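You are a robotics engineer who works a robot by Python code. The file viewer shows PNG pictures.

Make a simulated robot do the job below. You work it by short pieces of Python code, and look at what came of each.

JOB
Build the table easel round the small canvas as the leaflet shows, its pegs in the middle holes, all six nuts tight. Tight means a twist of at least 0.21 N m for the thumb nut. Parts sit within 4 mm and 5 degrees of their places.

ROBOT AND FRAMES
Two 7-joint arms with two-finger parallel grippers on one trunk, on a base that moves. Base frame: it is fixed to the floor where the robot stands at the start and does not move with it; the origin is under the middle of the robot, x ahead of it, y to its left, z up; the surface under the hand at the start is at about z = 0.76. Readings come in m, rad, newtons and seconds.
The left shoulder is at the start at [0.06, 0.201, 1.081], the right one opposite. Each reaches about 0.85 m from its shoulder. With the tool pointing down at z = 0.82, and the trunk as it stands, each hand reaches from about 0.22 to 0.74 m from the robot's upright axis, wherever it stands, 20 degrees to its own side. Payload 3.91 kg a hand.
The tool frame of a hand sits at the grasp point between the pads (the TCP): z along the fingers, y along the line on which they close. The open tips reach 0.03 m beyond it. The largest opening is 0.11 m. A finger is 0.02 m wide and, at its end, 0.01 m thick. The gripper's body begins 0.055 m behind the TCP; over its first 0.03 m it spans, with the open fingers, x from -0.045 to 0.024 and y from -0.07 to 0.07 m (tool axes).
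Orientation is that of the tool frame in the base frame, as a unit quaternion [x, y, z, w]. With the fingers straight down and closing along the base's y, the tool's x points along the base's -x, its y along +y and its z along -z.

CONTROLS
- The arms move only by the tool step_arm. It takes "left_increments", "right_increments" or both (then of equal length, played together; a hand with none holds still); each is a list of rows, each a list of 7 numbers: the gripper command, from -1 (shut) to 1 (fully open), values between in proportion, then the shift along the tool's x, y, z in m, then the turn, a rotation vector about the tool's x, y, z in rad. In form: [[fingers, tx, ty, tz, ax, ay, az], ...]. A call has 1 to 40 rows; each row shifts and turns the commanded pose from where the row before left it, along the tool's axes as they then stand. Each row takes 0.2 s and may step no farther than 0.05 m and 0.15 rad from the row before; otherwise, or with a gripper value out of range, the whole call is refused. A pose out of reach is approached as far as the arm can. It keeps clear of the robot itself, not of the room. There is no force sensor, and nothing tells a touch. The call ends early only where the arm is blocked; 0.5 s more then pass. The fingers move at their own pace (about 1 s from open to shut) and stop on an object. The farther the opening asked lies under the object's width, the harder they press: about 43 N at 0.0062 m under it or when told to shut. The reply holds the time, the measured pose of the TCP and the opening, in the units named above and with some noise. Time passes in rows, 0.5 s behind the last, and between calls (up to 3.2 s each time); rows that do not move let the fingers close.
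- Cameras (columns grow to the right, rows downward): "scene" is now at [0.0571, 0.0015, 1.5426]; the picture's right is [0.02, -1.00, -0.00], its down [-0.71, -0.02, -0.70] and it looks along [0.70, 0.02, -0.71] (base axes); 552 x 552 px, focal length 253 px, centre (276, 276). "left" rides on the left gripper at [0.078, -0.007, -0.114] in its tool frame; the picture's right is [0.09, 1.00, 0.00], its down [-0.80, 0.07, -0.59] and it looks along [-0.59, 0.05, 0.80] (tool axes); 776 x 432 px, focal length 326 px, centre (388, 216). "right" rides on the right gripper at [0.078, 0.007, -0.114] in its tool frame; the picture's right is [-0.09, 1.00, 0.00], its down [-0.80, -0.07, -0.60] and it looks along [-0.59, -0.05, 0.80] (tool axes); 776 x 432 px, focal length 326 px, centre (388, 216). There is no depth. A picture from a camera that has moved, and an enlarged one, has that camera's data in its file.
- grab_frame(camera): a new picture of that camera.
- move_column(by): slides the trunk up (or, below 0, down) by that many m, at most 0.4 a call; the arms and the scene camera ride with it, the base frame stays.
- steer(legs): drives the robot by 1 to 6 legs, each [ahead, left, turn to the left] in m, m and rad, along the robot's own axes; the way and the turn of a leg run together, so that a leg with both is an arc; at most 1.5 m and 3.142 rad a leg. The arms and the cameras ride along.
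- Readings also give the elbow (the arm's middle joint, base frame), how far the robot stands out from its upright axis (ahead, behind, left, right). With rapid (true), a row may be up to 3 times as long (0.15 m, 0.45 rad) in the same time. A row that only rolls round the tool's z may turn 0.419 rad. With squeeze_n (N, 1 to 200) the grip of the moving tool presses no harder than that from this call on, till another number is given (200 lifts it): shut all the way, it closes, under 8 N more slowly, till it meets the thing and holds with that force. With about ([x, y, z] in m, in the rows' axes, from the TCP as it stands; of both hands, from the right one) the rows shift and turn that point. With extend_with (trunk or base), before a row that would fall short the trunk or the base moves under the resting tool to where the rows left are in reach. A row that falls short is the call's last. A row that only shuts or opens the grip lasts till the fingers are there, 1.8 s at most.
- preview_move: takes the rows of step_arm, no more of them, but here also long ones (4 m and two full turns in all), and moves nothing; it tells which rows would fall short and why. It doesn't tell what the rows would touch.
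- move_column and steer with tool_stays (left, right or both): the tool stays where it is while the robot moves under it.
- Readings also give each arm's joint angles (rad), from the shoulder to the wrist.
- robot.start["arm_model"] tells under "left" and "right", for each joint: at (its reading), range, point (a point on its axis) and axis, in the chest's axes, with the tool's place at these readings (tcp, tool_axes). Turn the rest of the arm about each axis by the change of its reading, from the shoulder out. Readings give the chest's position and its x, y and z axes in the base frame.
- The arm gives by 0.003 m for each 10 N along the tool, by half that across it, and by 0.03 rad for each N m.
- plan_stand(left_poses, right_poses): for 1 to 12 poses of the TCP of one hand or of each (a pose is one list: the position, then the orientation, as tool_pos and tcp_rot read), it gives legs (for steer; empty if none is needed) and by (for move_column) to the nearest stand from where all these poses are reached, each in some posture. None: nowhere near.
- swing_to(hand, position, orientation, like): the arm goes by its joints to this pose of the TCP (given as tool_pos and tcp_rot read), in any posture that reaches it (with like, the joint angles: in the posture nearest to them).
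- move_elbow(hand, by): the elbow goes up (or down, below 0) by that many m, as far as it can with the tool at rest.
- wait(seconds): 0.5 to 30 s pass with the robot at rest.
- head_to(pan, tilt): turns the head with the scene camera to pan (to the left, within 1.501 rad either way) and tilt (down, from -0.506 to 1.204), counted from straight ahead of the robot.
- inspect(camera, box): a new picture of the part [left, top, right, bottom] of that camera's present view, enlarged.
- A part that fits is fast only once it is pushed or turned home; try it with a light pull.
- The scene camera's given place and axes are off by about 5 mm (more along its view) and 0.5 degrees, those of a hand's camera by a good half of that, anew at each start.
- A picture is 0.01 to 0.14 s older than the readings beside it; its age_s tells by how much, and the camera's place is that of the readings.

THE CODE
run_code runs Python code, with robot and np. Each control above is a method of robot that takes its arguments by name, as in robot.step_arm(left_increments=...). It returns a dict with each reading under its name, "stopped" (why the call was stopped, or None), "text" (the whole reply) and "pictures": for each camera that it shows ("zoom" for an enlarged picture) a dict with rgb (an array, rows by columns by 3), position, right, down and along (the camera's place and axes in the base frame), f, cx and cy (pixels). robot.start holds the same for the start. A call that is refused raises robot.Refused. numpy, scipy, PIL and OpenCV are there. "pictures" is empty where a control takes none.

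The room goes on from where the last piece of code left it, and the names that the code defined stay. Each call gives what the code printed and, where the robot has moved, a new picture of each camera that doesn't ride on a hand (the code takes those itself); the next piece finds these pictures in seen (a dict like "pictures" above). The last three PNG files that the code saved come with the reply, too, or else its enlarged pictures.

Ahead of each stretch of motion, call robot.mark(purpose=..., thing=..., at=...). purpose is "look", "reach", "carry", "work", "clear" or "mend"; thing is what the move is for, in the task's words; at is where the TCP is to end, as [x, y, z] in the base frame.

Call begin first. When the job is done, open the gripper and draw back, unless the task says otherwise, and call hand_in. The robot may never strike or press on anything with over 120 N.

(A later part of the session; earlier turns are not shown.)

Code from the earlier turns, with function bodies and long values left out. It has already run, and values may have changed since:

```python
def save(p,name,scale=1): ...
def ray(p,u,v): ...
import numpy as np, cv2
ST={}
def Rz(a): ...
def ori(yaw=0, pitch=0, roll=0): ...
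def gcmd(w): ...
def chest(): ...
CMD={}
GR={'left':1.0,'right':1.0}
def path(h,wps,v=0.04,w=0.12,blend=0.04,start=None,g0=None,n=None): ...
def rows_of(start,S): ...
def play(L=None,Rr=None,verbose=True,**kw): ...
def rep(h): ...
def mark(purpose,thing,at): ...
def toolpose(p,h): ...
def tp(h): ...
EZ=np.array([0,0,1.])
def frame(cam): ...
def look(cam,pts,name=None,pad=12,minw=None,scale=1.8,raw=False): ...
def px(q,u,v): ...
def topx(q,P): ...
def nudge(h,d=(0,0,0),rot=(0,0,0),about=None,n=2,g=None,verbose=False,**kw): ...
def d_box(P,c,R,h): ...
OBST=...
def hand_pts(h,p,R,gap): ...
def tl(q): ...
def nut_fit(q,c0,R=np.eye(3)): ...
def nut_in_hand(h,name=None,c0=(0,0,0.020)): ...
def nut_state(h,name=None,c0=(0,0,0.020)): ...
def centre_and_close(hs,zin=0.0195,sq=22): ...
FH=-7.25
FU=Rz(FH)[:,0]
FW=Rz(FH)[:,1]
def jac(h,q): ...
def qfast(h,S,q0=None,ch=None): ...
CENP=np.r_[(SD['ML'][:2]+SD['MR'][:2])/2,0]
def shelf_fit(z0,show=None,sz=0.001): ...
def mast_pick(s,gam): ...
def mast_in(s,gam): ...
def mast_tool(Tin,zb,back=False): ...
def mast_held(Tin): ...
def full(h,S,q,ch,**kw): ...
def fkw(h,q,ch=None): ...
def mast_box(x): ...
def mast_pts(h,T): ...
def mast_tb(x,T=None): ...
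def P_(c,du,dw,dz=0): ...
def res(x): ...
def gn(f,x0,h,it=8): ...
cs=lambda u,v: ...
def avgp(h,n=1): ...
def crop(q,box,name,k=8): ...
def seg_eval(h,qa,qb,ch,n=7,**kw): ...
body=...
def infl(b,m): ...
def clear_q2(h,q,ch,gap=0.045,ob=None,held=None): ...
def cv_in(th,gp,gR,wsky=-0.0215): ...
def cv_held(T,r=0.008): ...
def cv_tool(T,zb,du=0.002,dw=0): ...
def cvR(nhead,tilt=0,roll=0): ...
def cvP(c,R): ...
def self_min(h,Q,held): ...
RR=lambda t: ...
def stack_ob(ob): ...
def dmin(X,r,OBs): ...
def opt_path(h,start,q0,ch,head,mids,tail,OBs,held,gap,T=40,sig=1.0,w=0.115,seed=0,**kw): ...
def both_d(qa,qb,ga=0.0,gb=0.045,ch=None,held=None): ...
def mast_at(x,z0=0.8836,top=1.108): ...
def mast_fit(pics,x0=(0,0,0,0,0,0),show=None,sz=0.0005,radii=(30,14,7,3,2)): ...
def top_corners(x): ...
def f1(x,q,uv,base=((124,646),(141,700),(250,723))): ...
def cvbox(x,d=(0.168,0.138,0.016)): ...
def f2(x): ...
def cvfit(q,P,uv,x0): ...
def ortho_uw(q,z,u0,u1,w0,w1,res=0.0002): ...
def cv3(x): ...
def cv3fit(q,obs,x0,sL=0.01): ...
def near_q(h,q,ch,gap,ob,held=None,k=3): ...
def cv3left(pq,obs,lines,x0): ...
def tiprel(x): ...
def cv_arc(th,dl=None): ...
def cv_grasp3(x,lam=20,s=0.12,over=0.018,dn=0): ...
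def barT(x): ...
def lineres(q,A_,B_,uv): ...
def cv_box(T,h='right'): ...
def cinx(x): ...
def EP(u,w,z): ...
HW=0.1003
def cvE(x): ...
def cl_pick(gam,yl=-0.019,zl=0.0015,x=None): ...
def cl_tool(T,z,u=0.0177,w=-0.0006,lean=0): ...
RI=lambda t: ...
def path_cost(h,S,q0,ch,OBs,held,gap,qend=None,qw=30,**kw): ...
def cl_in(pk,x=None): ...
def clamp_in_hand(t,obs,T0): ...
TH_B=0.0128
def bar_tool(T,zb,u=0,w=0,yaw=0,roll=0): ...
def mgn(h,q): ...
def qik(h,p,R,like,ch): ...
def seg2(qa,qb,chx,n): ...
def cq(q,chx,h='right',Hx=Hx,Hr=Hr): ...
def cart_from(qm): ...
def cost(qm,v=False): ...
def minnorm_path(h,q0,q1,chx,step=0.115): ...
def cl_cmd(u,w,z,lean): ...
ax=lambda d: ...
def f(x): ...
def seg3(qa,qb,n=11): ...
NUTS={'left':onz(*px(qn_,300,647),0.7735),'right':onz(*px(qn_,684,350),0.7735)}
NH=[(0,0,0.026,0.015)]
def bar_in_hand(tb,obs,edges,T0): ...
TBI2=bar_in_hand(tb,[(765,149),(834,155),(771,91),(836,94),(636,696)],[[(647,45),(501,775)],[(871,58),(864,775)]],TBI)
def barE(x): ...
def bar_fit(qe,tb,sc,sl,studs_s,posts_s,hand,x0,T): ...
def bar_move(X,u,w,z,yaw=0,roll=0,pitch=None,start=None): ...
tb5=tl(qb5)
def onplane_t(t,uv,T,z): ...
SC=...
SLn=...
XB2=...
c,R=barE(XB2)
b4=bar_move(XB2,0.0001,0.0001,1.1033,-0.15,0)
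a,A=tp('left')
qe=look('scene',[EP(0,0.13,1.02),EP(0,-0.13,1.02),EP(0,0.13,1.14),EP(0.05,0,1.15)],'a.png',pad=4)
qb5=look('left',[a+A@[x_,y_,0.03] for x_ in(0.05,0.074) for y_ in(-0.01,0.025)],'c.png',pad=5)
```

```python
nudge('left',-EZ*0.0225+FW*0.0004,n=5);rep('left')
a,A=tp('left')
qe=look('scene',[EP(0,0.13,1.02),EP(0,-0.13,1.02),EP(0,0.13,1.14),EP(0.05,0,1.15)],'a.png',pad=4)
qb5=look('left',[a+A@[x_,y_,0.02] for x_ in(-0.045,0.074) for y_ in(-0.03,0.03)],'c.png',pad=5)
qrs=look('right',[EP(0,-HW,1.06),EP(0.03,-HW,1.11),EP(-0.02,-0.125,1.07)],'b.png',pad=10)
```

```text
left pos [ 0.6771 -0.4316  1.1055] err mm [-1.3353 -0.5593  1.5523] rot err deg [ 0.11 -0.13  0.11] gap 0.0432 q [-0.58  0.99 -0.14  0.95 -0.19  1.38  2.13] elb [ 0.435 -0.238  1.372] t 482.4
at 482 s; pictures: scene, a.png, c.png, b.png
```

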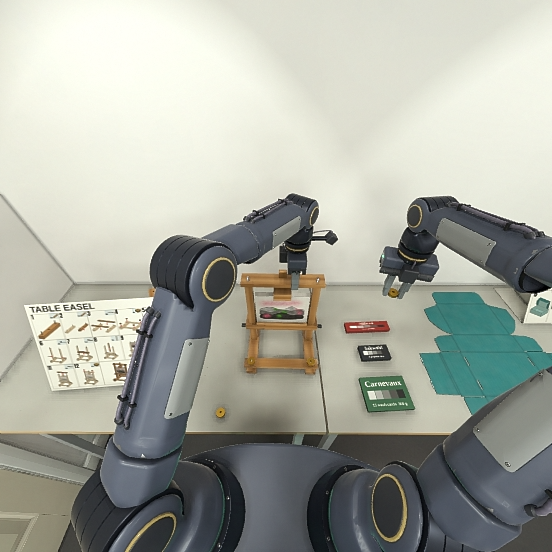

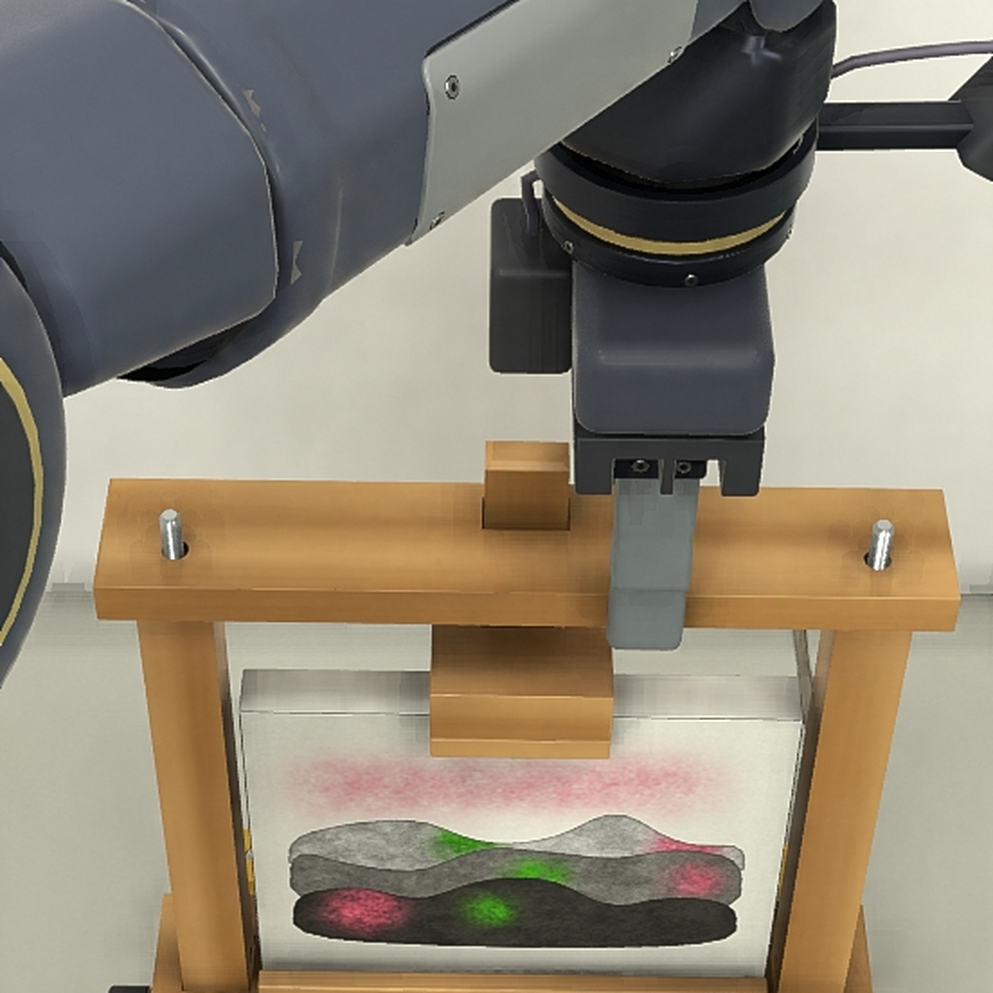

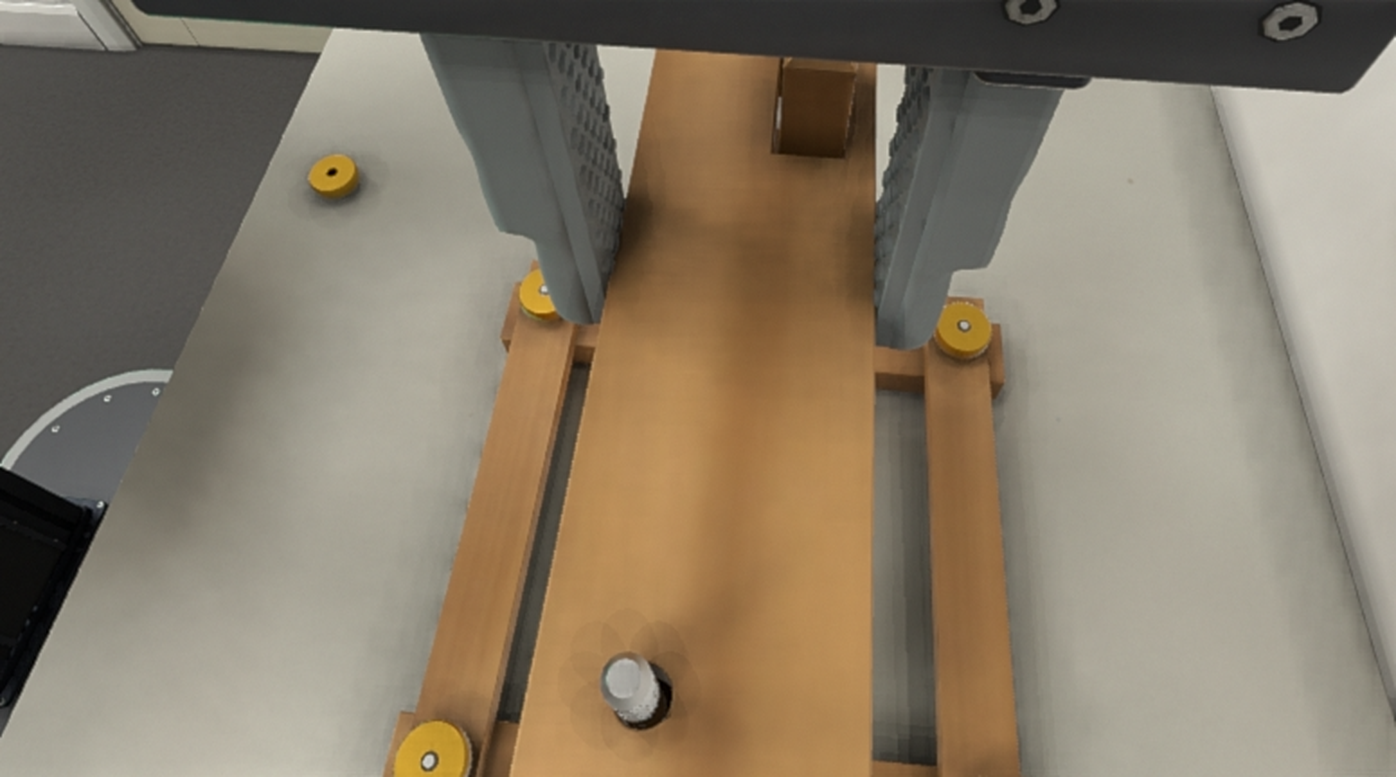

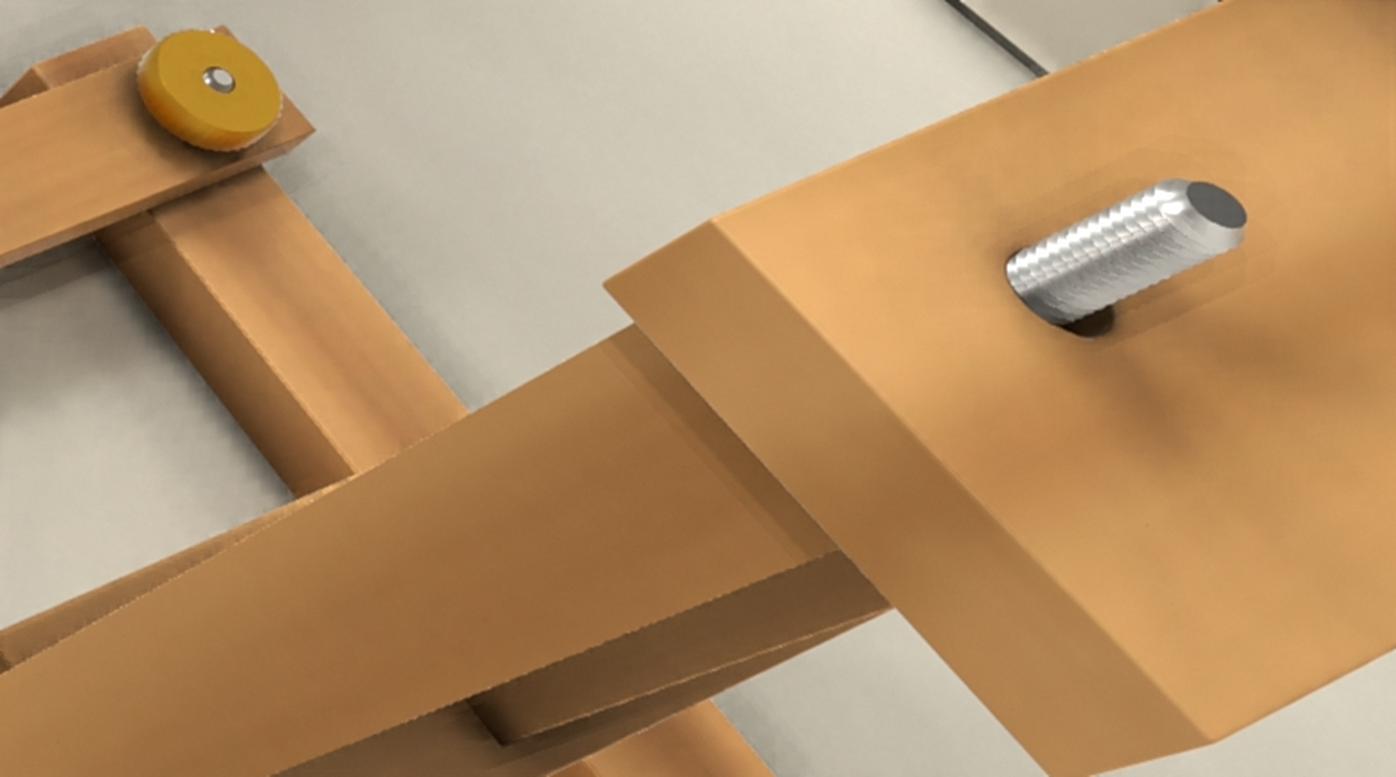

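```python
OBST['mast']=(EP(0.017,0,0.989),Rz(FH),np.array([0.0055,0.012,0.1225]));OBST['bar']=(EP(0.007,0,1.0789),Rz(FH),np.array([0.022,0.122,0.0064]))
OBST['canvas']=(EP(0.002,0,0.953),Rz(FH),np.array([0.008,0.084,0.0693]));OBST['clampE']=(EP(0.007,0,1.028),Rz(FH),np.array([0.024,0.027,0.014]))
qR=np.array(ST['right_joint angles']);qL=np.array(ST['left_joint angles']);pl_,Rl_=CMD['left'];chC=chest()
g62=gcmd(0.06);g42=gcmd(0.042);pl0=pl_+EZ*0.0005
nL=(NUTS['left']+[0,0,0.05],ori(105))
SL=path('left',[(pl0+EZ*0.075-FU*0.005,Rl_,g62,0.03),(EP(-0.12,0.08,1.15),ori(92),g42),(nL[0]+EZ*0.12+FU*0.02,ori(103),g42),nL+(g42,)],start=(pl0,Rl_),g0=g62)
qL1=full('left',SL,qL,chC,gap=0.06,obst=body if False else None)
stR=EP(-0.0003,-0.0995,1.1015);stL=EP(0.0003,0.0995,1.1015)
hiR=(stR+EZ*(0.0335+0.014),ori(158))
SR=path('right',[(hiR[0]+EZ*0.02-FW*0.03,hiR[1]),hiR],v=0.03)
qR1=full('right',SR,qR,chC,gap=0.028,held=NH)
QR_,_=qfast('right',SR,qR,chC);QL_,EL_=qfast('left',SL,qL,chC);print(len(SR),len(SL),EL_[-1].round(2))
for dly in(6,9):
    N=max(len(QL_),len(QR_)+dly);print(dly,[round(1000*both_d(QL_[min(i,len(QL_)-1)],QR_[int(np.clip(i-dly,0,len(QR_)-1))],0.05,0.028)) for i in range(N)])
c,Cm=chC;Xh,rh=hand_pts('left',nL[0]-EZ*0.03,nL[1],0.04);print('chest',(d_box(Xh,c+Cm@[0,0,-0.15],Cm,np.array([0.18,0.24,0.13]))-rh).min())
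pv=robot.preview_move(left_increments=rows_of(CMD['left'],SL));print(pv['text'][:300])
```

```text
left n 19 ik err 0.0 q end [-0.38  1.05 -0.46  2.32 -0.36 -0.15  2.46] min margin [1.62 1.01 2.1  0.3  2.46 0.49 0.55] elb [ 0.478 -0.208  1.337] | near: {'hand-table': (35, 18), 'hand-mast': (21, 1), 'hand-clampE': (41, 0), 'hand-bar': (6, 0)}
      alt end [-0.39  1.05 -0.47  2.32 -0.4  -0.15  2.49] max dq [0.04 0.17 0.04 0.19 0.03 0.17 0.04]
right n 9 ik err 0.0 q end [-0.15  0.73  0.32  1.15 -0.54  1.46 -2.38] min margin [2.04 1.33 2.24 1.11 2.32 0.53 0.29] elb [ 0.373 -0.61   1.39 ] | near: {'hand-studMR': (22, 8), 'hand-bar': (34, 8), 'held-postR': (35, 8), 'held-studMR': (7, 8), 'held-bar': (23, 8)}
      alt end [-0.14  0.73  0.33  1.15 -0.54  1.46 -2.38] max dq [0.06 0.06 0.01 0.07 0.01 0.03 0.06]
9 19 [ 0.48 -0.21  1.34]
6 [103, 105, 105, 108, 117, 132, 149, 162, 168, 168, 169, 178, 195, 214, 235, 251, 267, 255, 228, 219]
9 [103, 105, 105, 108, 117, 132, 149, 171, 193, 214, 225, 231, 237, 251, 267, 267, 267, 259, 228, 219]
chest 0.05307296140721724
every row is in reach
at 482 s; pictures: scene
```

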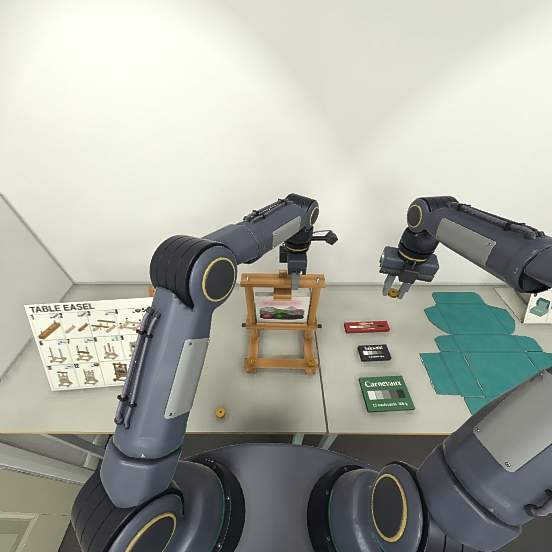

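```python
r=play([(pl_-EZ*0.001,Rl_,-1),(pl_-EZ*0.001,Rl_,-1),(pl0,Rl_,-1),(pl0,Rl_,g62)],None)
qe0=look('scene',[EP(0,0.13,1.02),EP(0,-0.13,1.02),EP(0,0.13,1.14),EP(0.05,0,1.15)],'a.png',pad=4)
mark('reach','nut',NUTS['left']+[0,0,0.0195])
pc,Rc_=CMD['right']
SRd=[(pc,Rc_,-1)]*8+SR;SRd+=[SRd[-1]]*(len(SL)-len(SRd))
r=play(SL,SRd)
qnl=look('left',[NUTS['left']+[a_,b_,0] for a_ in(-0.02,0.02) for b_ in(-0.02,0.02)],None,pad=10)
qe=look('scene',[EP(0,0.13,1.02),EP(0,-0.13,1.02),EP(0,0.13,1.14),EP(0.05,0,1.15)],'b.png',pad=4)
qrs=look('right',[EP(0.03,-0.125,1.08),EP(-0.02,-0.125,1.08),EP(0.03,-0.06,1.08),EP(0,-0.1,1.14)],'c.png',pad=10)
```

```text
left pos [ 0.6769 -0.4309  1.1044] err mm [-1.5353  0.1407 -0.0477] rot err deg [ 0.36 -0.06  0.11] gap 0.0604 q [-0.58  0.99 -0.14  0.95 -0.19  1.38  2.13] elb [ 0.435 -0.238  1.372] t 483.6
left pos [ 0.441  -0.1808  0.8238] err mm [0.063  1.2709 0.3   ] rot err deg [0.32 0.04 0.11] gap 0.0419 q [-0.4   1.05 -0.47  2.33 -0.36 -0.14  2.47] elb [ 0.473 -0.212  1.338] t 488.5
right pos [ 0.6587 -0.4966  1.1509] err mm [-1.8388 -1.2466  1.9   ] rot err deg [ 0.23 -0.04 -0.15] gap 0.0254 q [-0.14  0.72  0.33  1.16 -0.54  1.46 -2.38] elb [ 0.366 -0.609  1.392] t 488.5
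at 489 s; pictures: scene, a.png, b.png, c.png
```

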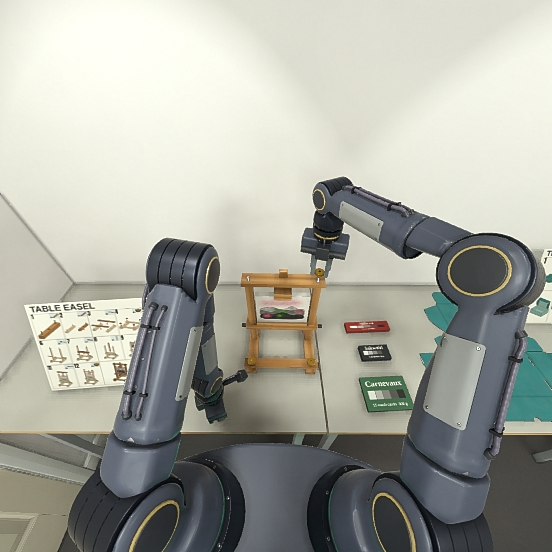

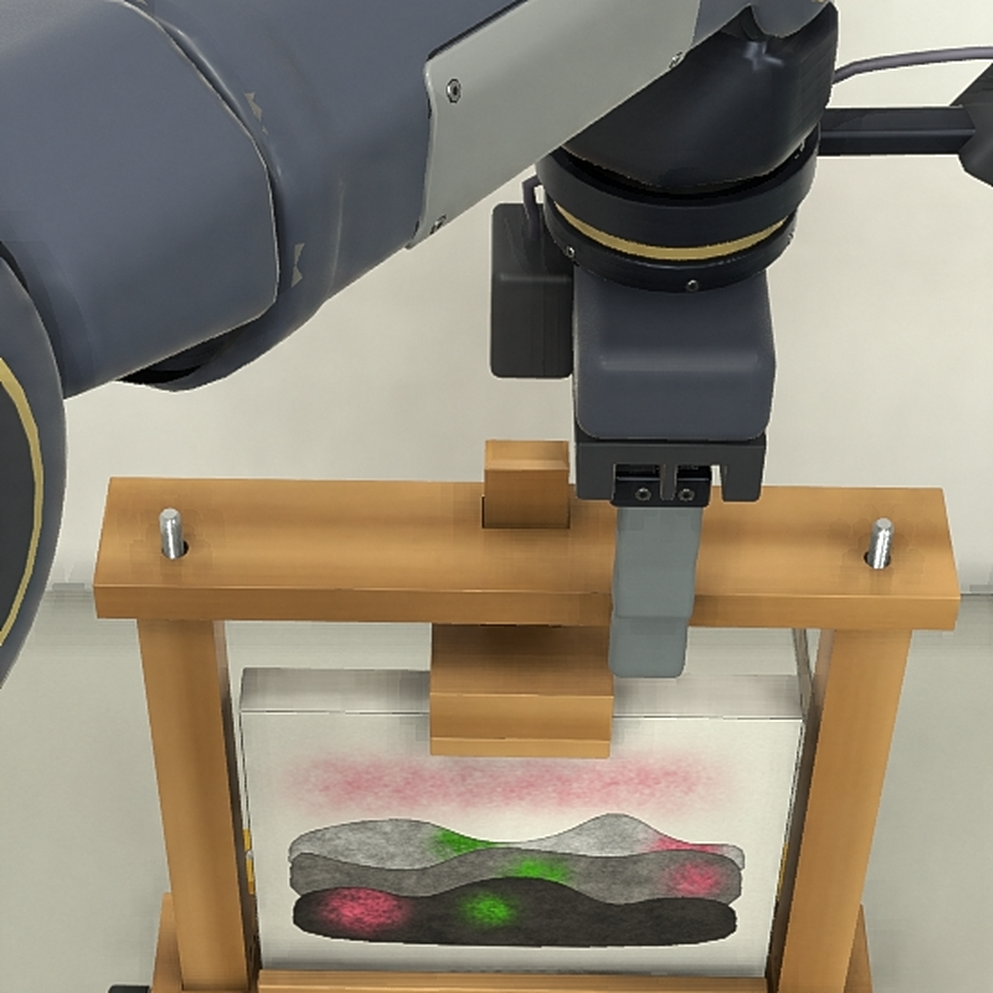

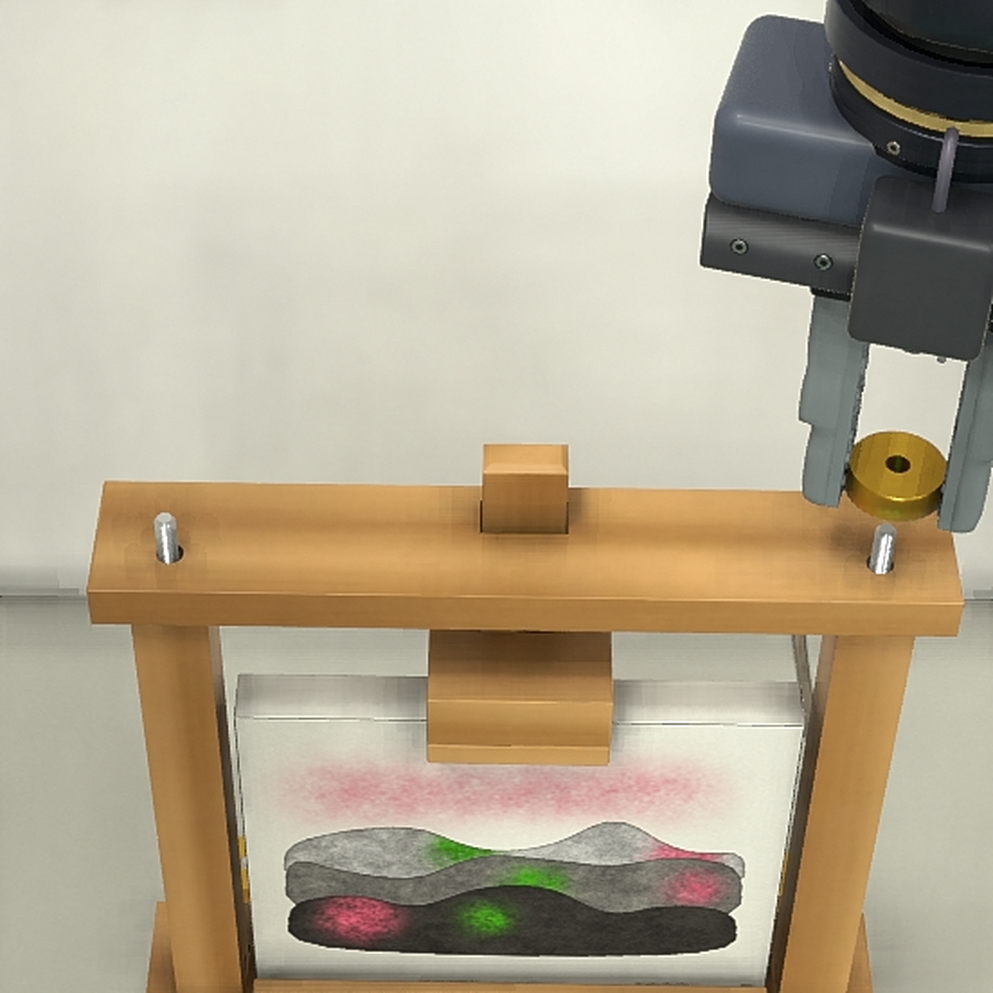

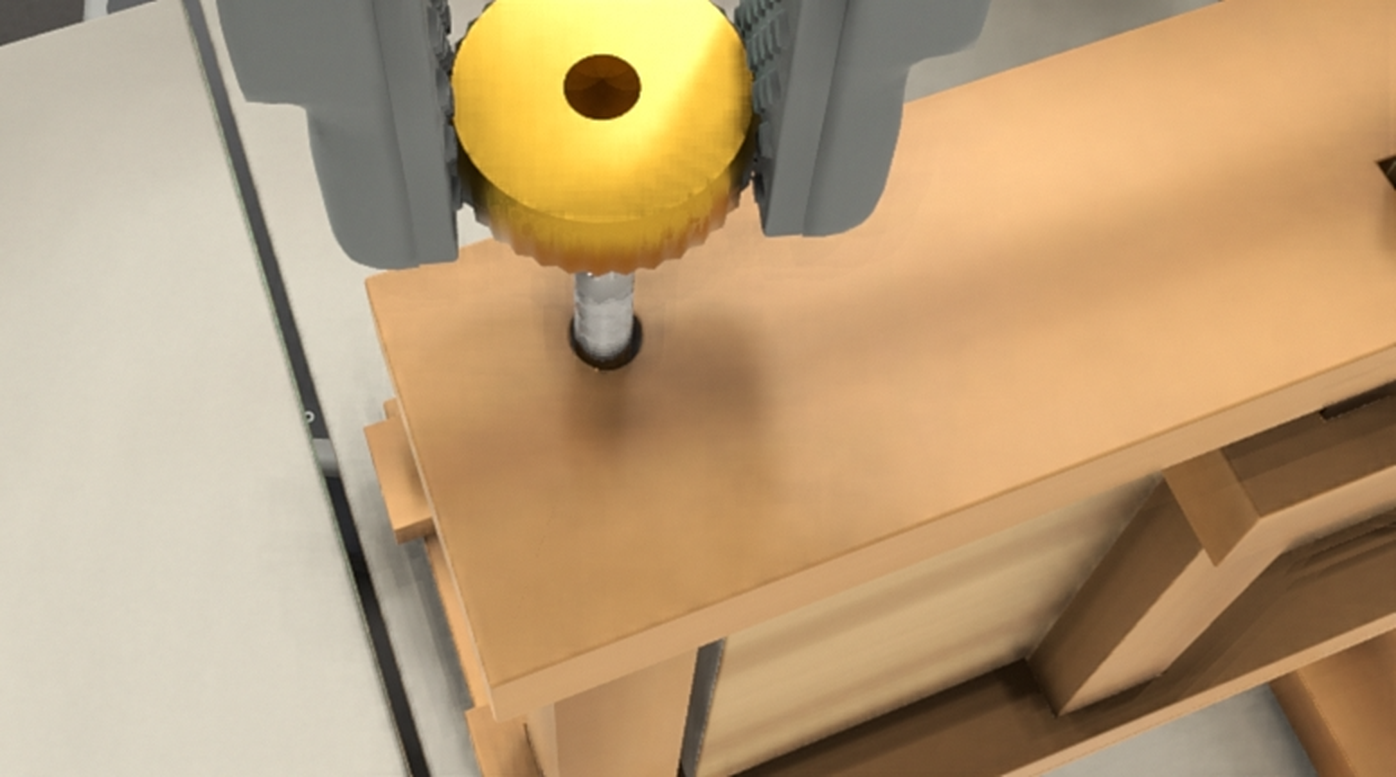

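```python
def stud_rel(h,qh_,uv_base,qs_,uv_nut,uv_top,uv_sbase=None,hs=0.0162):
    n_=nut_in_hand(h);a,A=toolpose(qh_['raw'],h);nt=a+A@n_
    def f(x):
        b=nt+x[:3];so=x[3:6]
        r=np.r_[np.ravel(topx(qh_,b))-uv_base,np.ravel(topx(qs_,nt+so))-uv_nut,np.ravel(topx(qs_,b+EZ*hs+so))-uv_top,so/0.002]
        return r
    x=gn(f,[0,0,-0.045,0,0,0],1e-3);d=x[:3]+EZ*hs-A[:,2]*0.014
    print(h,'nut in hand',(n_*1000).round(2),'stud top - nut bottom: u,w,z',np.round(np.array([d@FU,d@FW,d[2]])*1000,2),f(x).round(1),(gn.sd*1000).round(2));return d,n_
dR_,nR=stud_rel('right',qrs,(605.5,335),qe,(898,463),(885,528))
t=tl(qnl);save(qnl,'a.png',1.8);a,A=toolpose(qnl['raw'],'left');n_=nut_fit(t,A.T@(NUTS['left']-a));print(n_*1000,nut_fit.res,(a+A@n_))
```

```text
right nut in hand [-0.46 -0.   19.39] stud top - nut bottom: u,w,z [  3.1   -0.66 -14.16] [ 0.2  0.  -0.6 -0.1  0.6  0.2  0.3 -0.3  0.3] [0.17 0.12 0.39 1.37 0.53 1.39]
[ 1.807   0.056  50.1904] 0.05771797149792344 [ 0.4425 -0.1842  0.7734]
at 489 s; pictures: a.png
```

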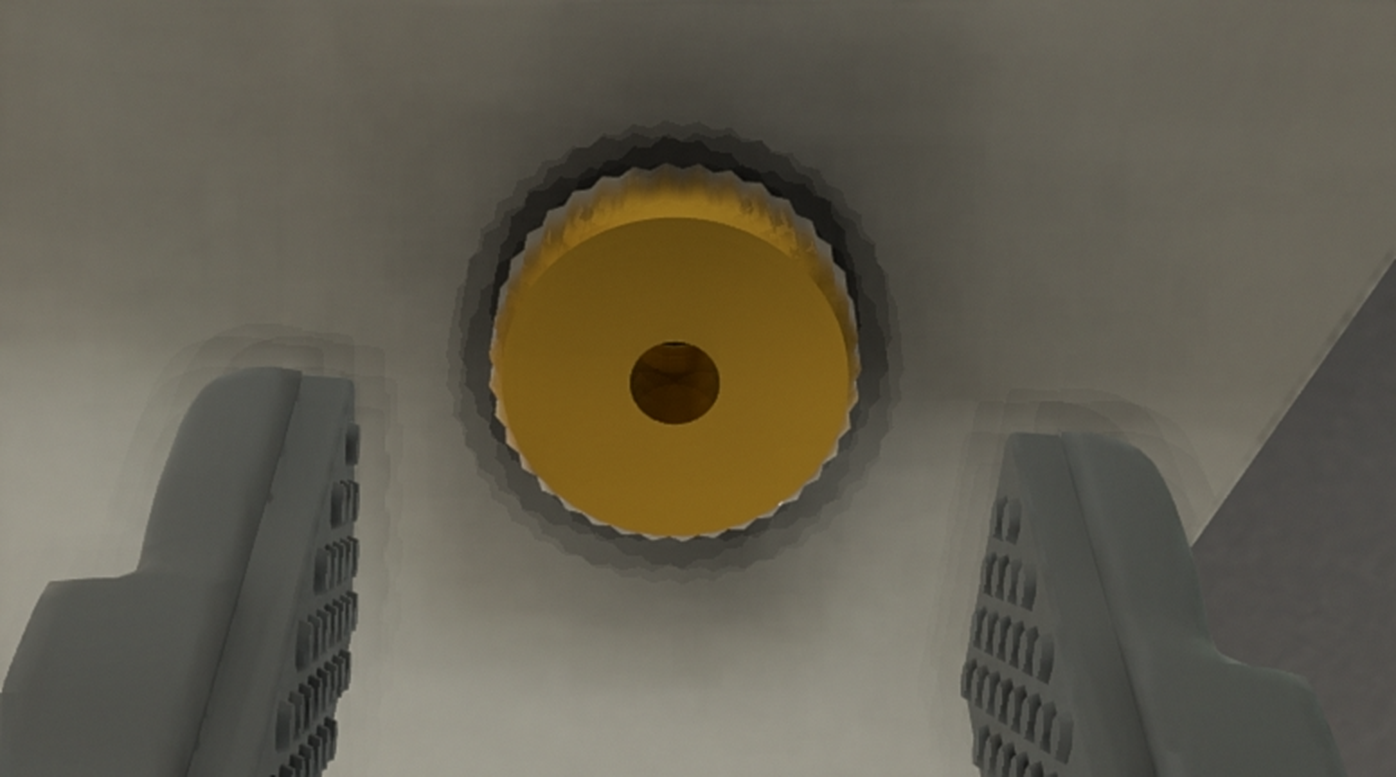

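```python
pl_,Rl_=CMD['left'];tgt=pl_+Rl_@[n_[0],n_[1],n_[2]-0.0195];pc,Rc_=CMD['right']
r=play(path('left',[(tgt,Rl_,gcmd(0.037))],n=3,blend=0),path('right',[(pc+dR_+EZ*0.003,Rc_,-1)],n=3,blend=0))
r=centre_and_close(['left']);rep('left')
nLh=nut_in_hand('left');print(nLh*1000,nut_fit.res)
qe=look('scene',[EP(0,-0.05,1.06),EP(0,-0.13,1.06),EP(0,-0.13,1.14)],'b.png',pad=4)
qrs=look('right',[EP(0.03,-0.125,1.08),EP(-0.02,-0.125,1.08),EP(0.03,-0.07,1.08),EP(0,-0.1,1.13)],'c.png',pad=10)
```

```text
left pos [ 0.4414 -0.183   0.7942] err mm [0.0494 0.8308 1.3904] rot err deg [ 0.29 -0.37  0.11] gap 0.0371 q [-0.38  1.18 -0.47  2.27 -0.35 -0.23  2.49] elb [ 0.491 -0.227  1.302] t 489.7
right pos [ 0.6626 -0.4985  1.1388] err mm [-0.9334 -2.1012  0.9563] rot err deg [ 0.23 -0.04 -0.15] gap 0.0254 q [-0.13  0.74  0.33  1.17 -0.54  1.43 -2.38] elb [ 0.371 -0.61   1.385] t 489.7
left [-0.8652  0.2941 19.4512] 0.040868988228683456
left pos [ 0.4411 -0.1829  0.7941] err mm [0.2575 0.1712 1.2415] rot err deg [ 0.18 -0.14  0.21] gap 0.027 q [-0.38  1.18 -0.47  2.27 -0.35 -0.22  2.49] elb [ 0.491 -0.227  1.302] t 491.2
[-0.4246 -0.084  19.4322] 0.0418891108864821
at 491 s; pictures: scene, b.png, c.png
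```

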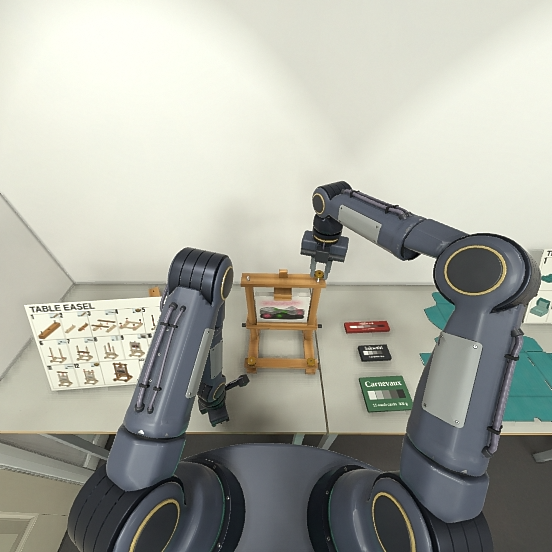

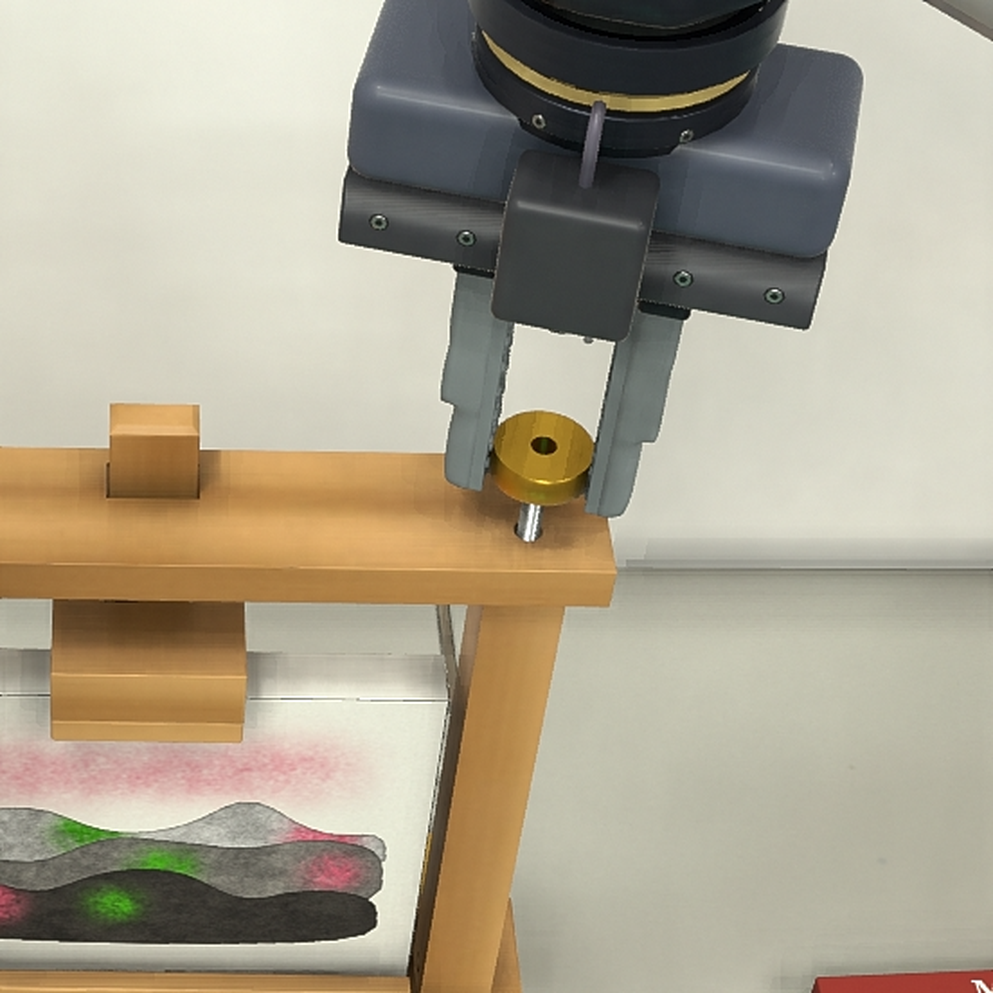

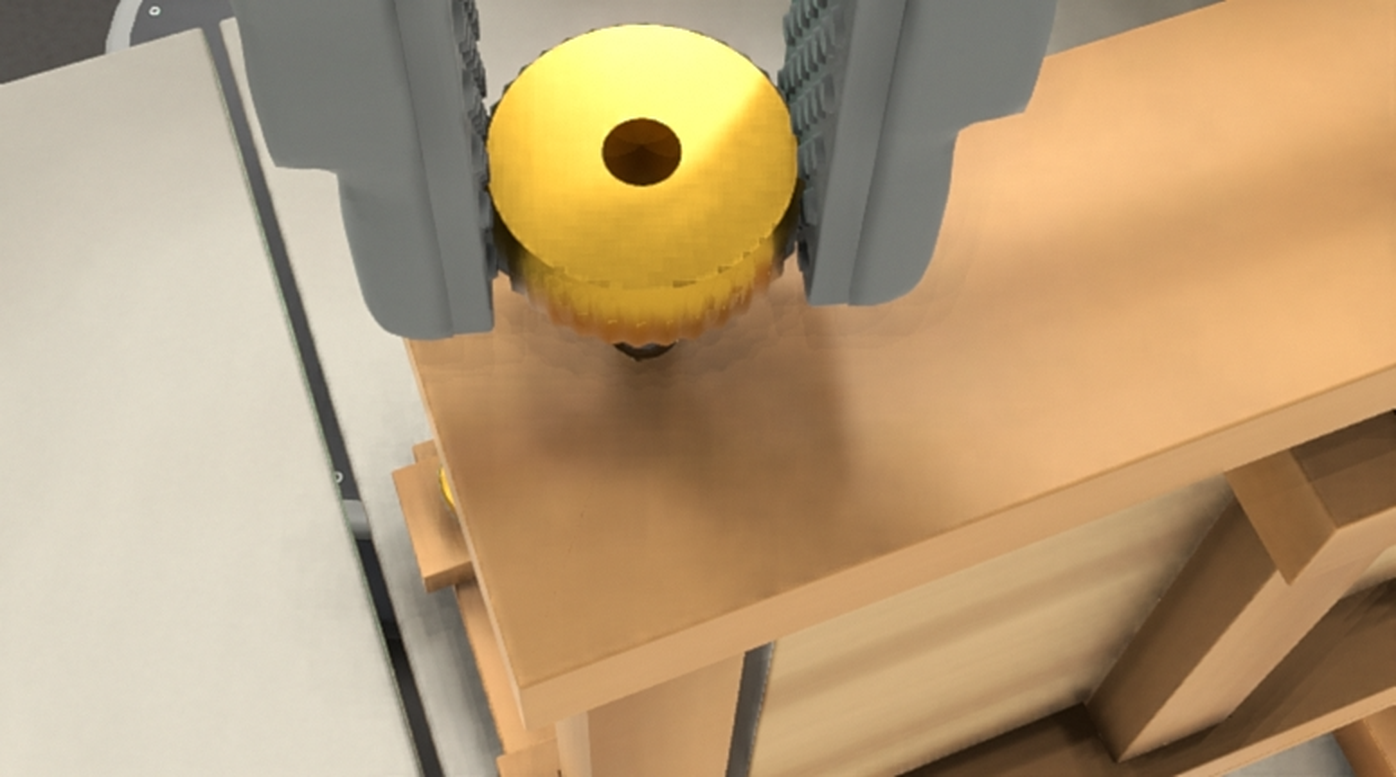

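```python
print(CMD, GR)
rep('left');rep('right')
print(FU,FW,CENP,stL,stR)
ch=chest()
qL=np.array(ST['left_joint angles']);qR=np.array(ST['right_joint angles'])
p0,R0=CMD['left']
print(p0, np.array([(p0-CENP)@FU,(p0-CENP)@FW]))
tgtL=stL+EZ*(0.0335+0.014)
for yaw in (110,120,130):
    S=path('left',[(p0+EZ*0.06,R0,-1,0.03),(EP(-0.12,0.09,1.0),ori(105),-1,0.045),(EP(-0.09,0.095,1.17),ori(yaw-5),-1,0.04),(tgtL+EZ*0.02,ori(yaw),-1,0.03),(tgtL,ori(yaw),-1,0.012)])
    print(yaw,len(S))
    q2=full('left',S,qL,ch,gap=0.027,held=NH)
    print(both_d(q2,qR,0.027,0.026))
for k in OBST: print(k)
```

```text
{'left': (array([ 0.4408, -0.1831,  0.7929]), array([[ 0.2588, -0.9659,  0.    ],
       [-0.9659, -0.2588,  0.    ],
       [ 0.    ,  0.    , -1.    ]])), 'right': (array([ 0.6635, -0.4964,  1.1378]), array([[ 0.9272, -0.3746,  0.    ],
       [-0.3746, -0.9272,  0.    ],
       [ 0.    ,  0.    , -1.    ]]))} {'left': -1.0, 'right': -1}
left pos [ 0.4411 -0.1829  0.7941] err mm [0.2575 0.1712 1.2415] rot err deg [ 0.18 -0.14  0.21] gap 0.027 q [-0.38  1.18 -0.47  2.27 -0.35 -0.22  2.49] elb [ 0.491 -0.227  1.302] t 491.2
right pos [ 0.6627 -0.4985  1.1389] err mm [-0.8334 -2.1012  1.0563] rot err deg [ 0.23 -0.04 -0.15] gap 0.0254 q [-0.13  0.74  0.33  1.17 -0.54  1.43 -2.38] elb [ 0.371 -0.61   1.385] t 491.2
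[ 0.992  -0.1262 -0.    ] [0.1262 0.992  0.    ] [ 0.6734 -0.3967  0.    ] [ 0.6862 -0.298   1.1015] [ 0.6605 -0.4954  1.1015]
[ 0.4408 -0.1831  0.7929] [-0.2576  0.1826]
110 18
left n 18 ik err 0.0 q end [-0.48  0.74 -0.27  1.14 -0.16  1.38  2.37] min margin [1.65 0.91 2.1  0.32 2.48 0.6  0.52] elb [ 0.41  -0.165  1.414] | near: {'hand-table': (12, 0), 'hand-studML': (22, 17), 'hand-bar': (34, 17), 'held-table': (1, 0), 'held-postL': (35, 17), 'held-studML': (7, 17), 'held-bar': (23, 17)}
      alt end [-0.47  0.73 -0.24  1.14 -0.18  1.38  2.38] max dq [0.03 0.12 0.06 0.12 0.03 0.18 0.02]
0.06195929885225516
120 18
left n 18 ik err 0.0 q end [-0.5   0.74 -0.31  1.14 -0.14  1.37  2.53] min margin [1.63 0.91 2.1  0.32 2.48 0.6  0.44] elb [ 0.409 -0.169  1.415] | near: {'hand-table': (12, 0), 'hand-studML': (21, 17), 'hand-bar': (34, 17), 'held-table': (1, 0), 'held-postL': (35, 17), 'held-studML': (7, 17), 'held-bar': (23, 17)}
      alt end [-0.49  0.74 -0.28  1.14 -0.15  1.38  2.54] max dq [0.04 0.12 0.06 0.12 0.03 0.18 0.02]
0.07331884021047422
130 18
left n 18 ik err 0.0 q end [-0.52  0.75 -0.34  1.14 -0.11  1.37  2.69] min margin [1.6  0.91 2.1  0.32 2.48 0.6  0.29] elb [ 0.407 -0.174  1.415] | near: {'hand-table': (12, 0), 'hand-studML': (22, 17), 'hand-bar': (34, 17), 'held-table': (1, 0), 'held-postL': (35, 17), 'held-studML': (7, 17), 'held-bar': (23, 17)}
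      alt end [-0.51  0.74 -0.32  1.14 -0.12  1.37  2.7 ] max dq [0.04 0.12 0.06 0.12 0.03 0.18 0.06]
0.08673816886268046
leaflet
prop
wallL
wallB
table
fr0
fr1
fr2
fr3
nutRL
nutRR
nutFL
nutFR
postR
postL
pegML
pegMR
shelf2
holder
mast
studML
studMR
canvas
clampE
bar
at 491 s; pictures: none, as the robot has not moved
```

```python
s=frame('scene');save(s,'a.png') if False else None
from PIL import Image
Image.fromarray(np.asarray(s['rgb']).astype(np.uint8)).resize((1104,1104)).save('a.png')
s=frame('right');Image.fromarray(np.asarray(s['rgb']).astype(np.uint8)).save('b.png')
s=frame('left');Image.fromarray(np.asarray(s['rgb']).astype(np.uint8)).save('c.png')
```

```text
at 491 s; pictures: a.png, b.png, c.png
```

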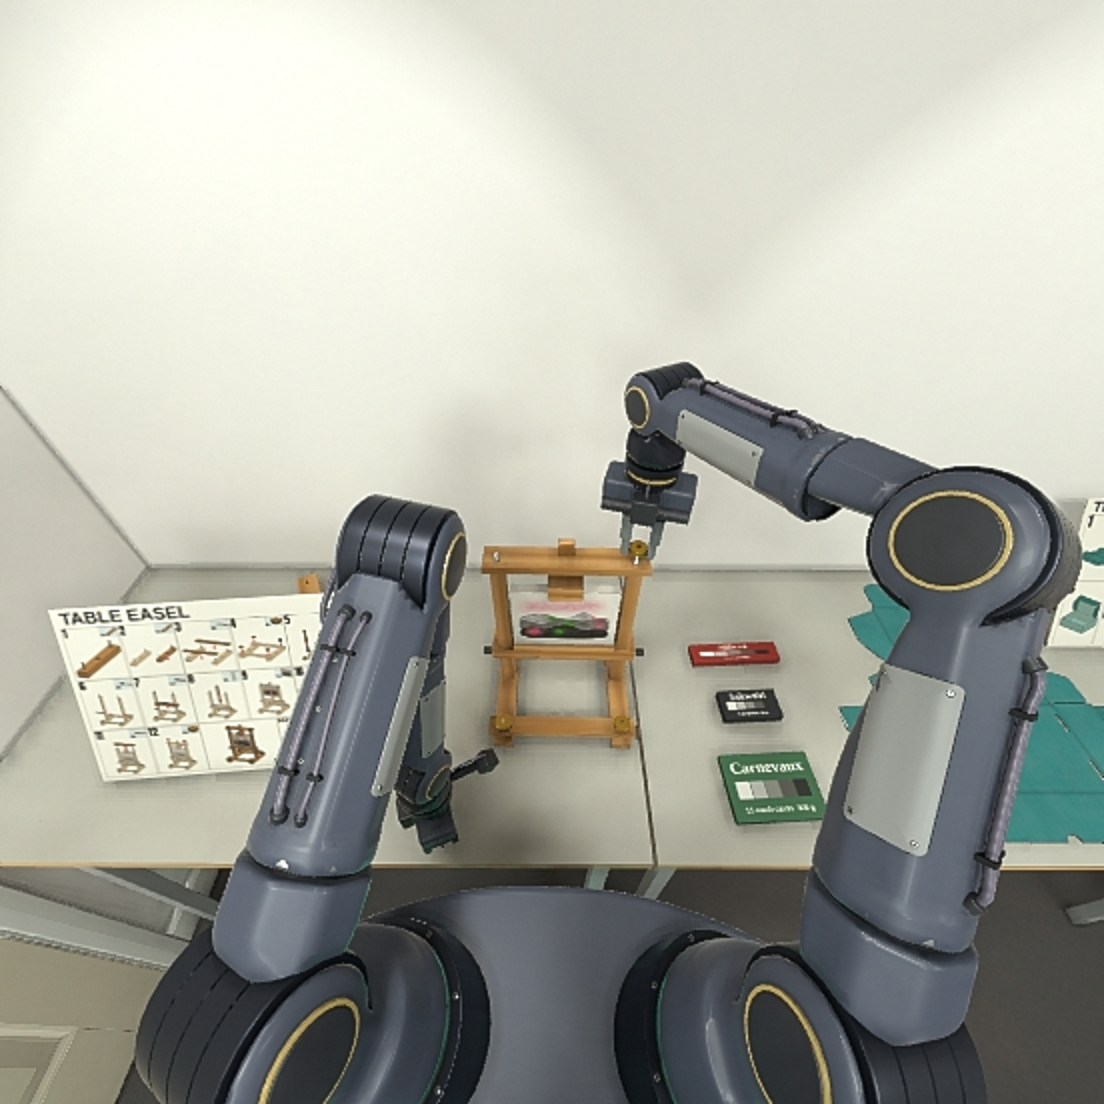

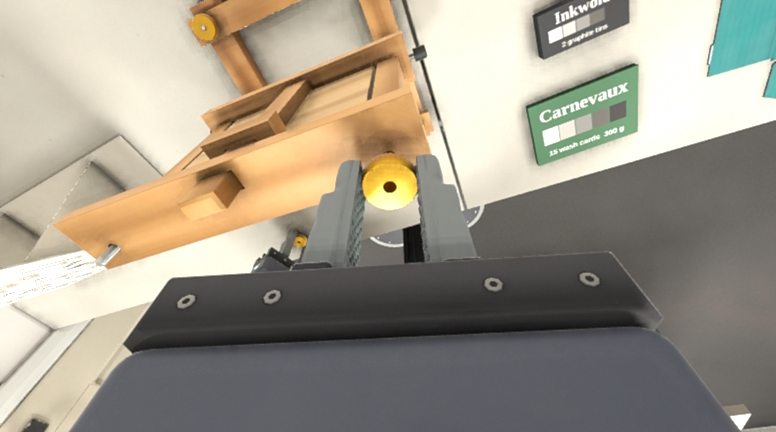

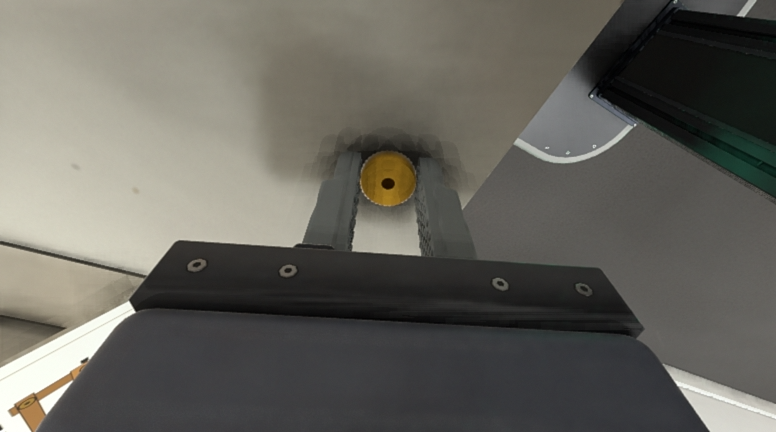

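```python
p0,R0=CMD['left']
tgtL=stL+EZ*(0.0335+0.014)
mark('carry','thumb nuts onto the top studs',tgtL)
SL=path('left',[(p0+EZ*0.06,R0,-1,0.03),(EP(-0.12,0.09,1.0),ori(108),-1,0.045),(EP(-0.09,0.095,1.17),ori(122),-1,0.04),(tgtL+EZ*0.02,ori(127),-1,0.03),(tgtL,ori(127),-1,0.012)])
SR=path('right',[(CMD['right'][0]-EZ*0.0055,)],blend=0,n=4)
r=play(SL,SR)
nut_state('right','a.png')
qs_=look('scene',np.array([stL+[0,0.03,0.04],stL-[0,0.03,0.03]]),'b.png')
qh_=look('left',np.array([stL+[0.02,0.02,0.03],stL-[0.02,0.02,0.02]]),'c.png')
```

```text
left pos [ 0.6848 -0.2981  1.15  ] err mm [-1.4476 -0.0799  1.    ] rot err deg [ 0.15 -0.2   0.02] gap 0.027 q [-0.51  0.73 -0.3   1.16 -0.15  1.37  2.66] elb [ 0.406 -0.168  1.418] t 495.0
right pos [ 0.6627 -0.4975  1.1325] err mm [-0.8334 -1.1012  0.1563] rot err deg [ 0.23 -0.04 -0.15] gap 0.0254 q [-0.13  0.74  0.33  1.18 -0.55  1.42 -2.37] elb [ 0.372 -0.614  1.388] t 495.0
right nut in hand [-0.46  0.   19.39] res 0.028 stud under top mm -1.1 nut top z 1.1131 hand z-cmd mm 0.2 0.2 twist lag deg [0.17 0.15] gap 0.0254 q7 -2.374
at 495 s; pictures: scene, a.png, b.png, c.png
```

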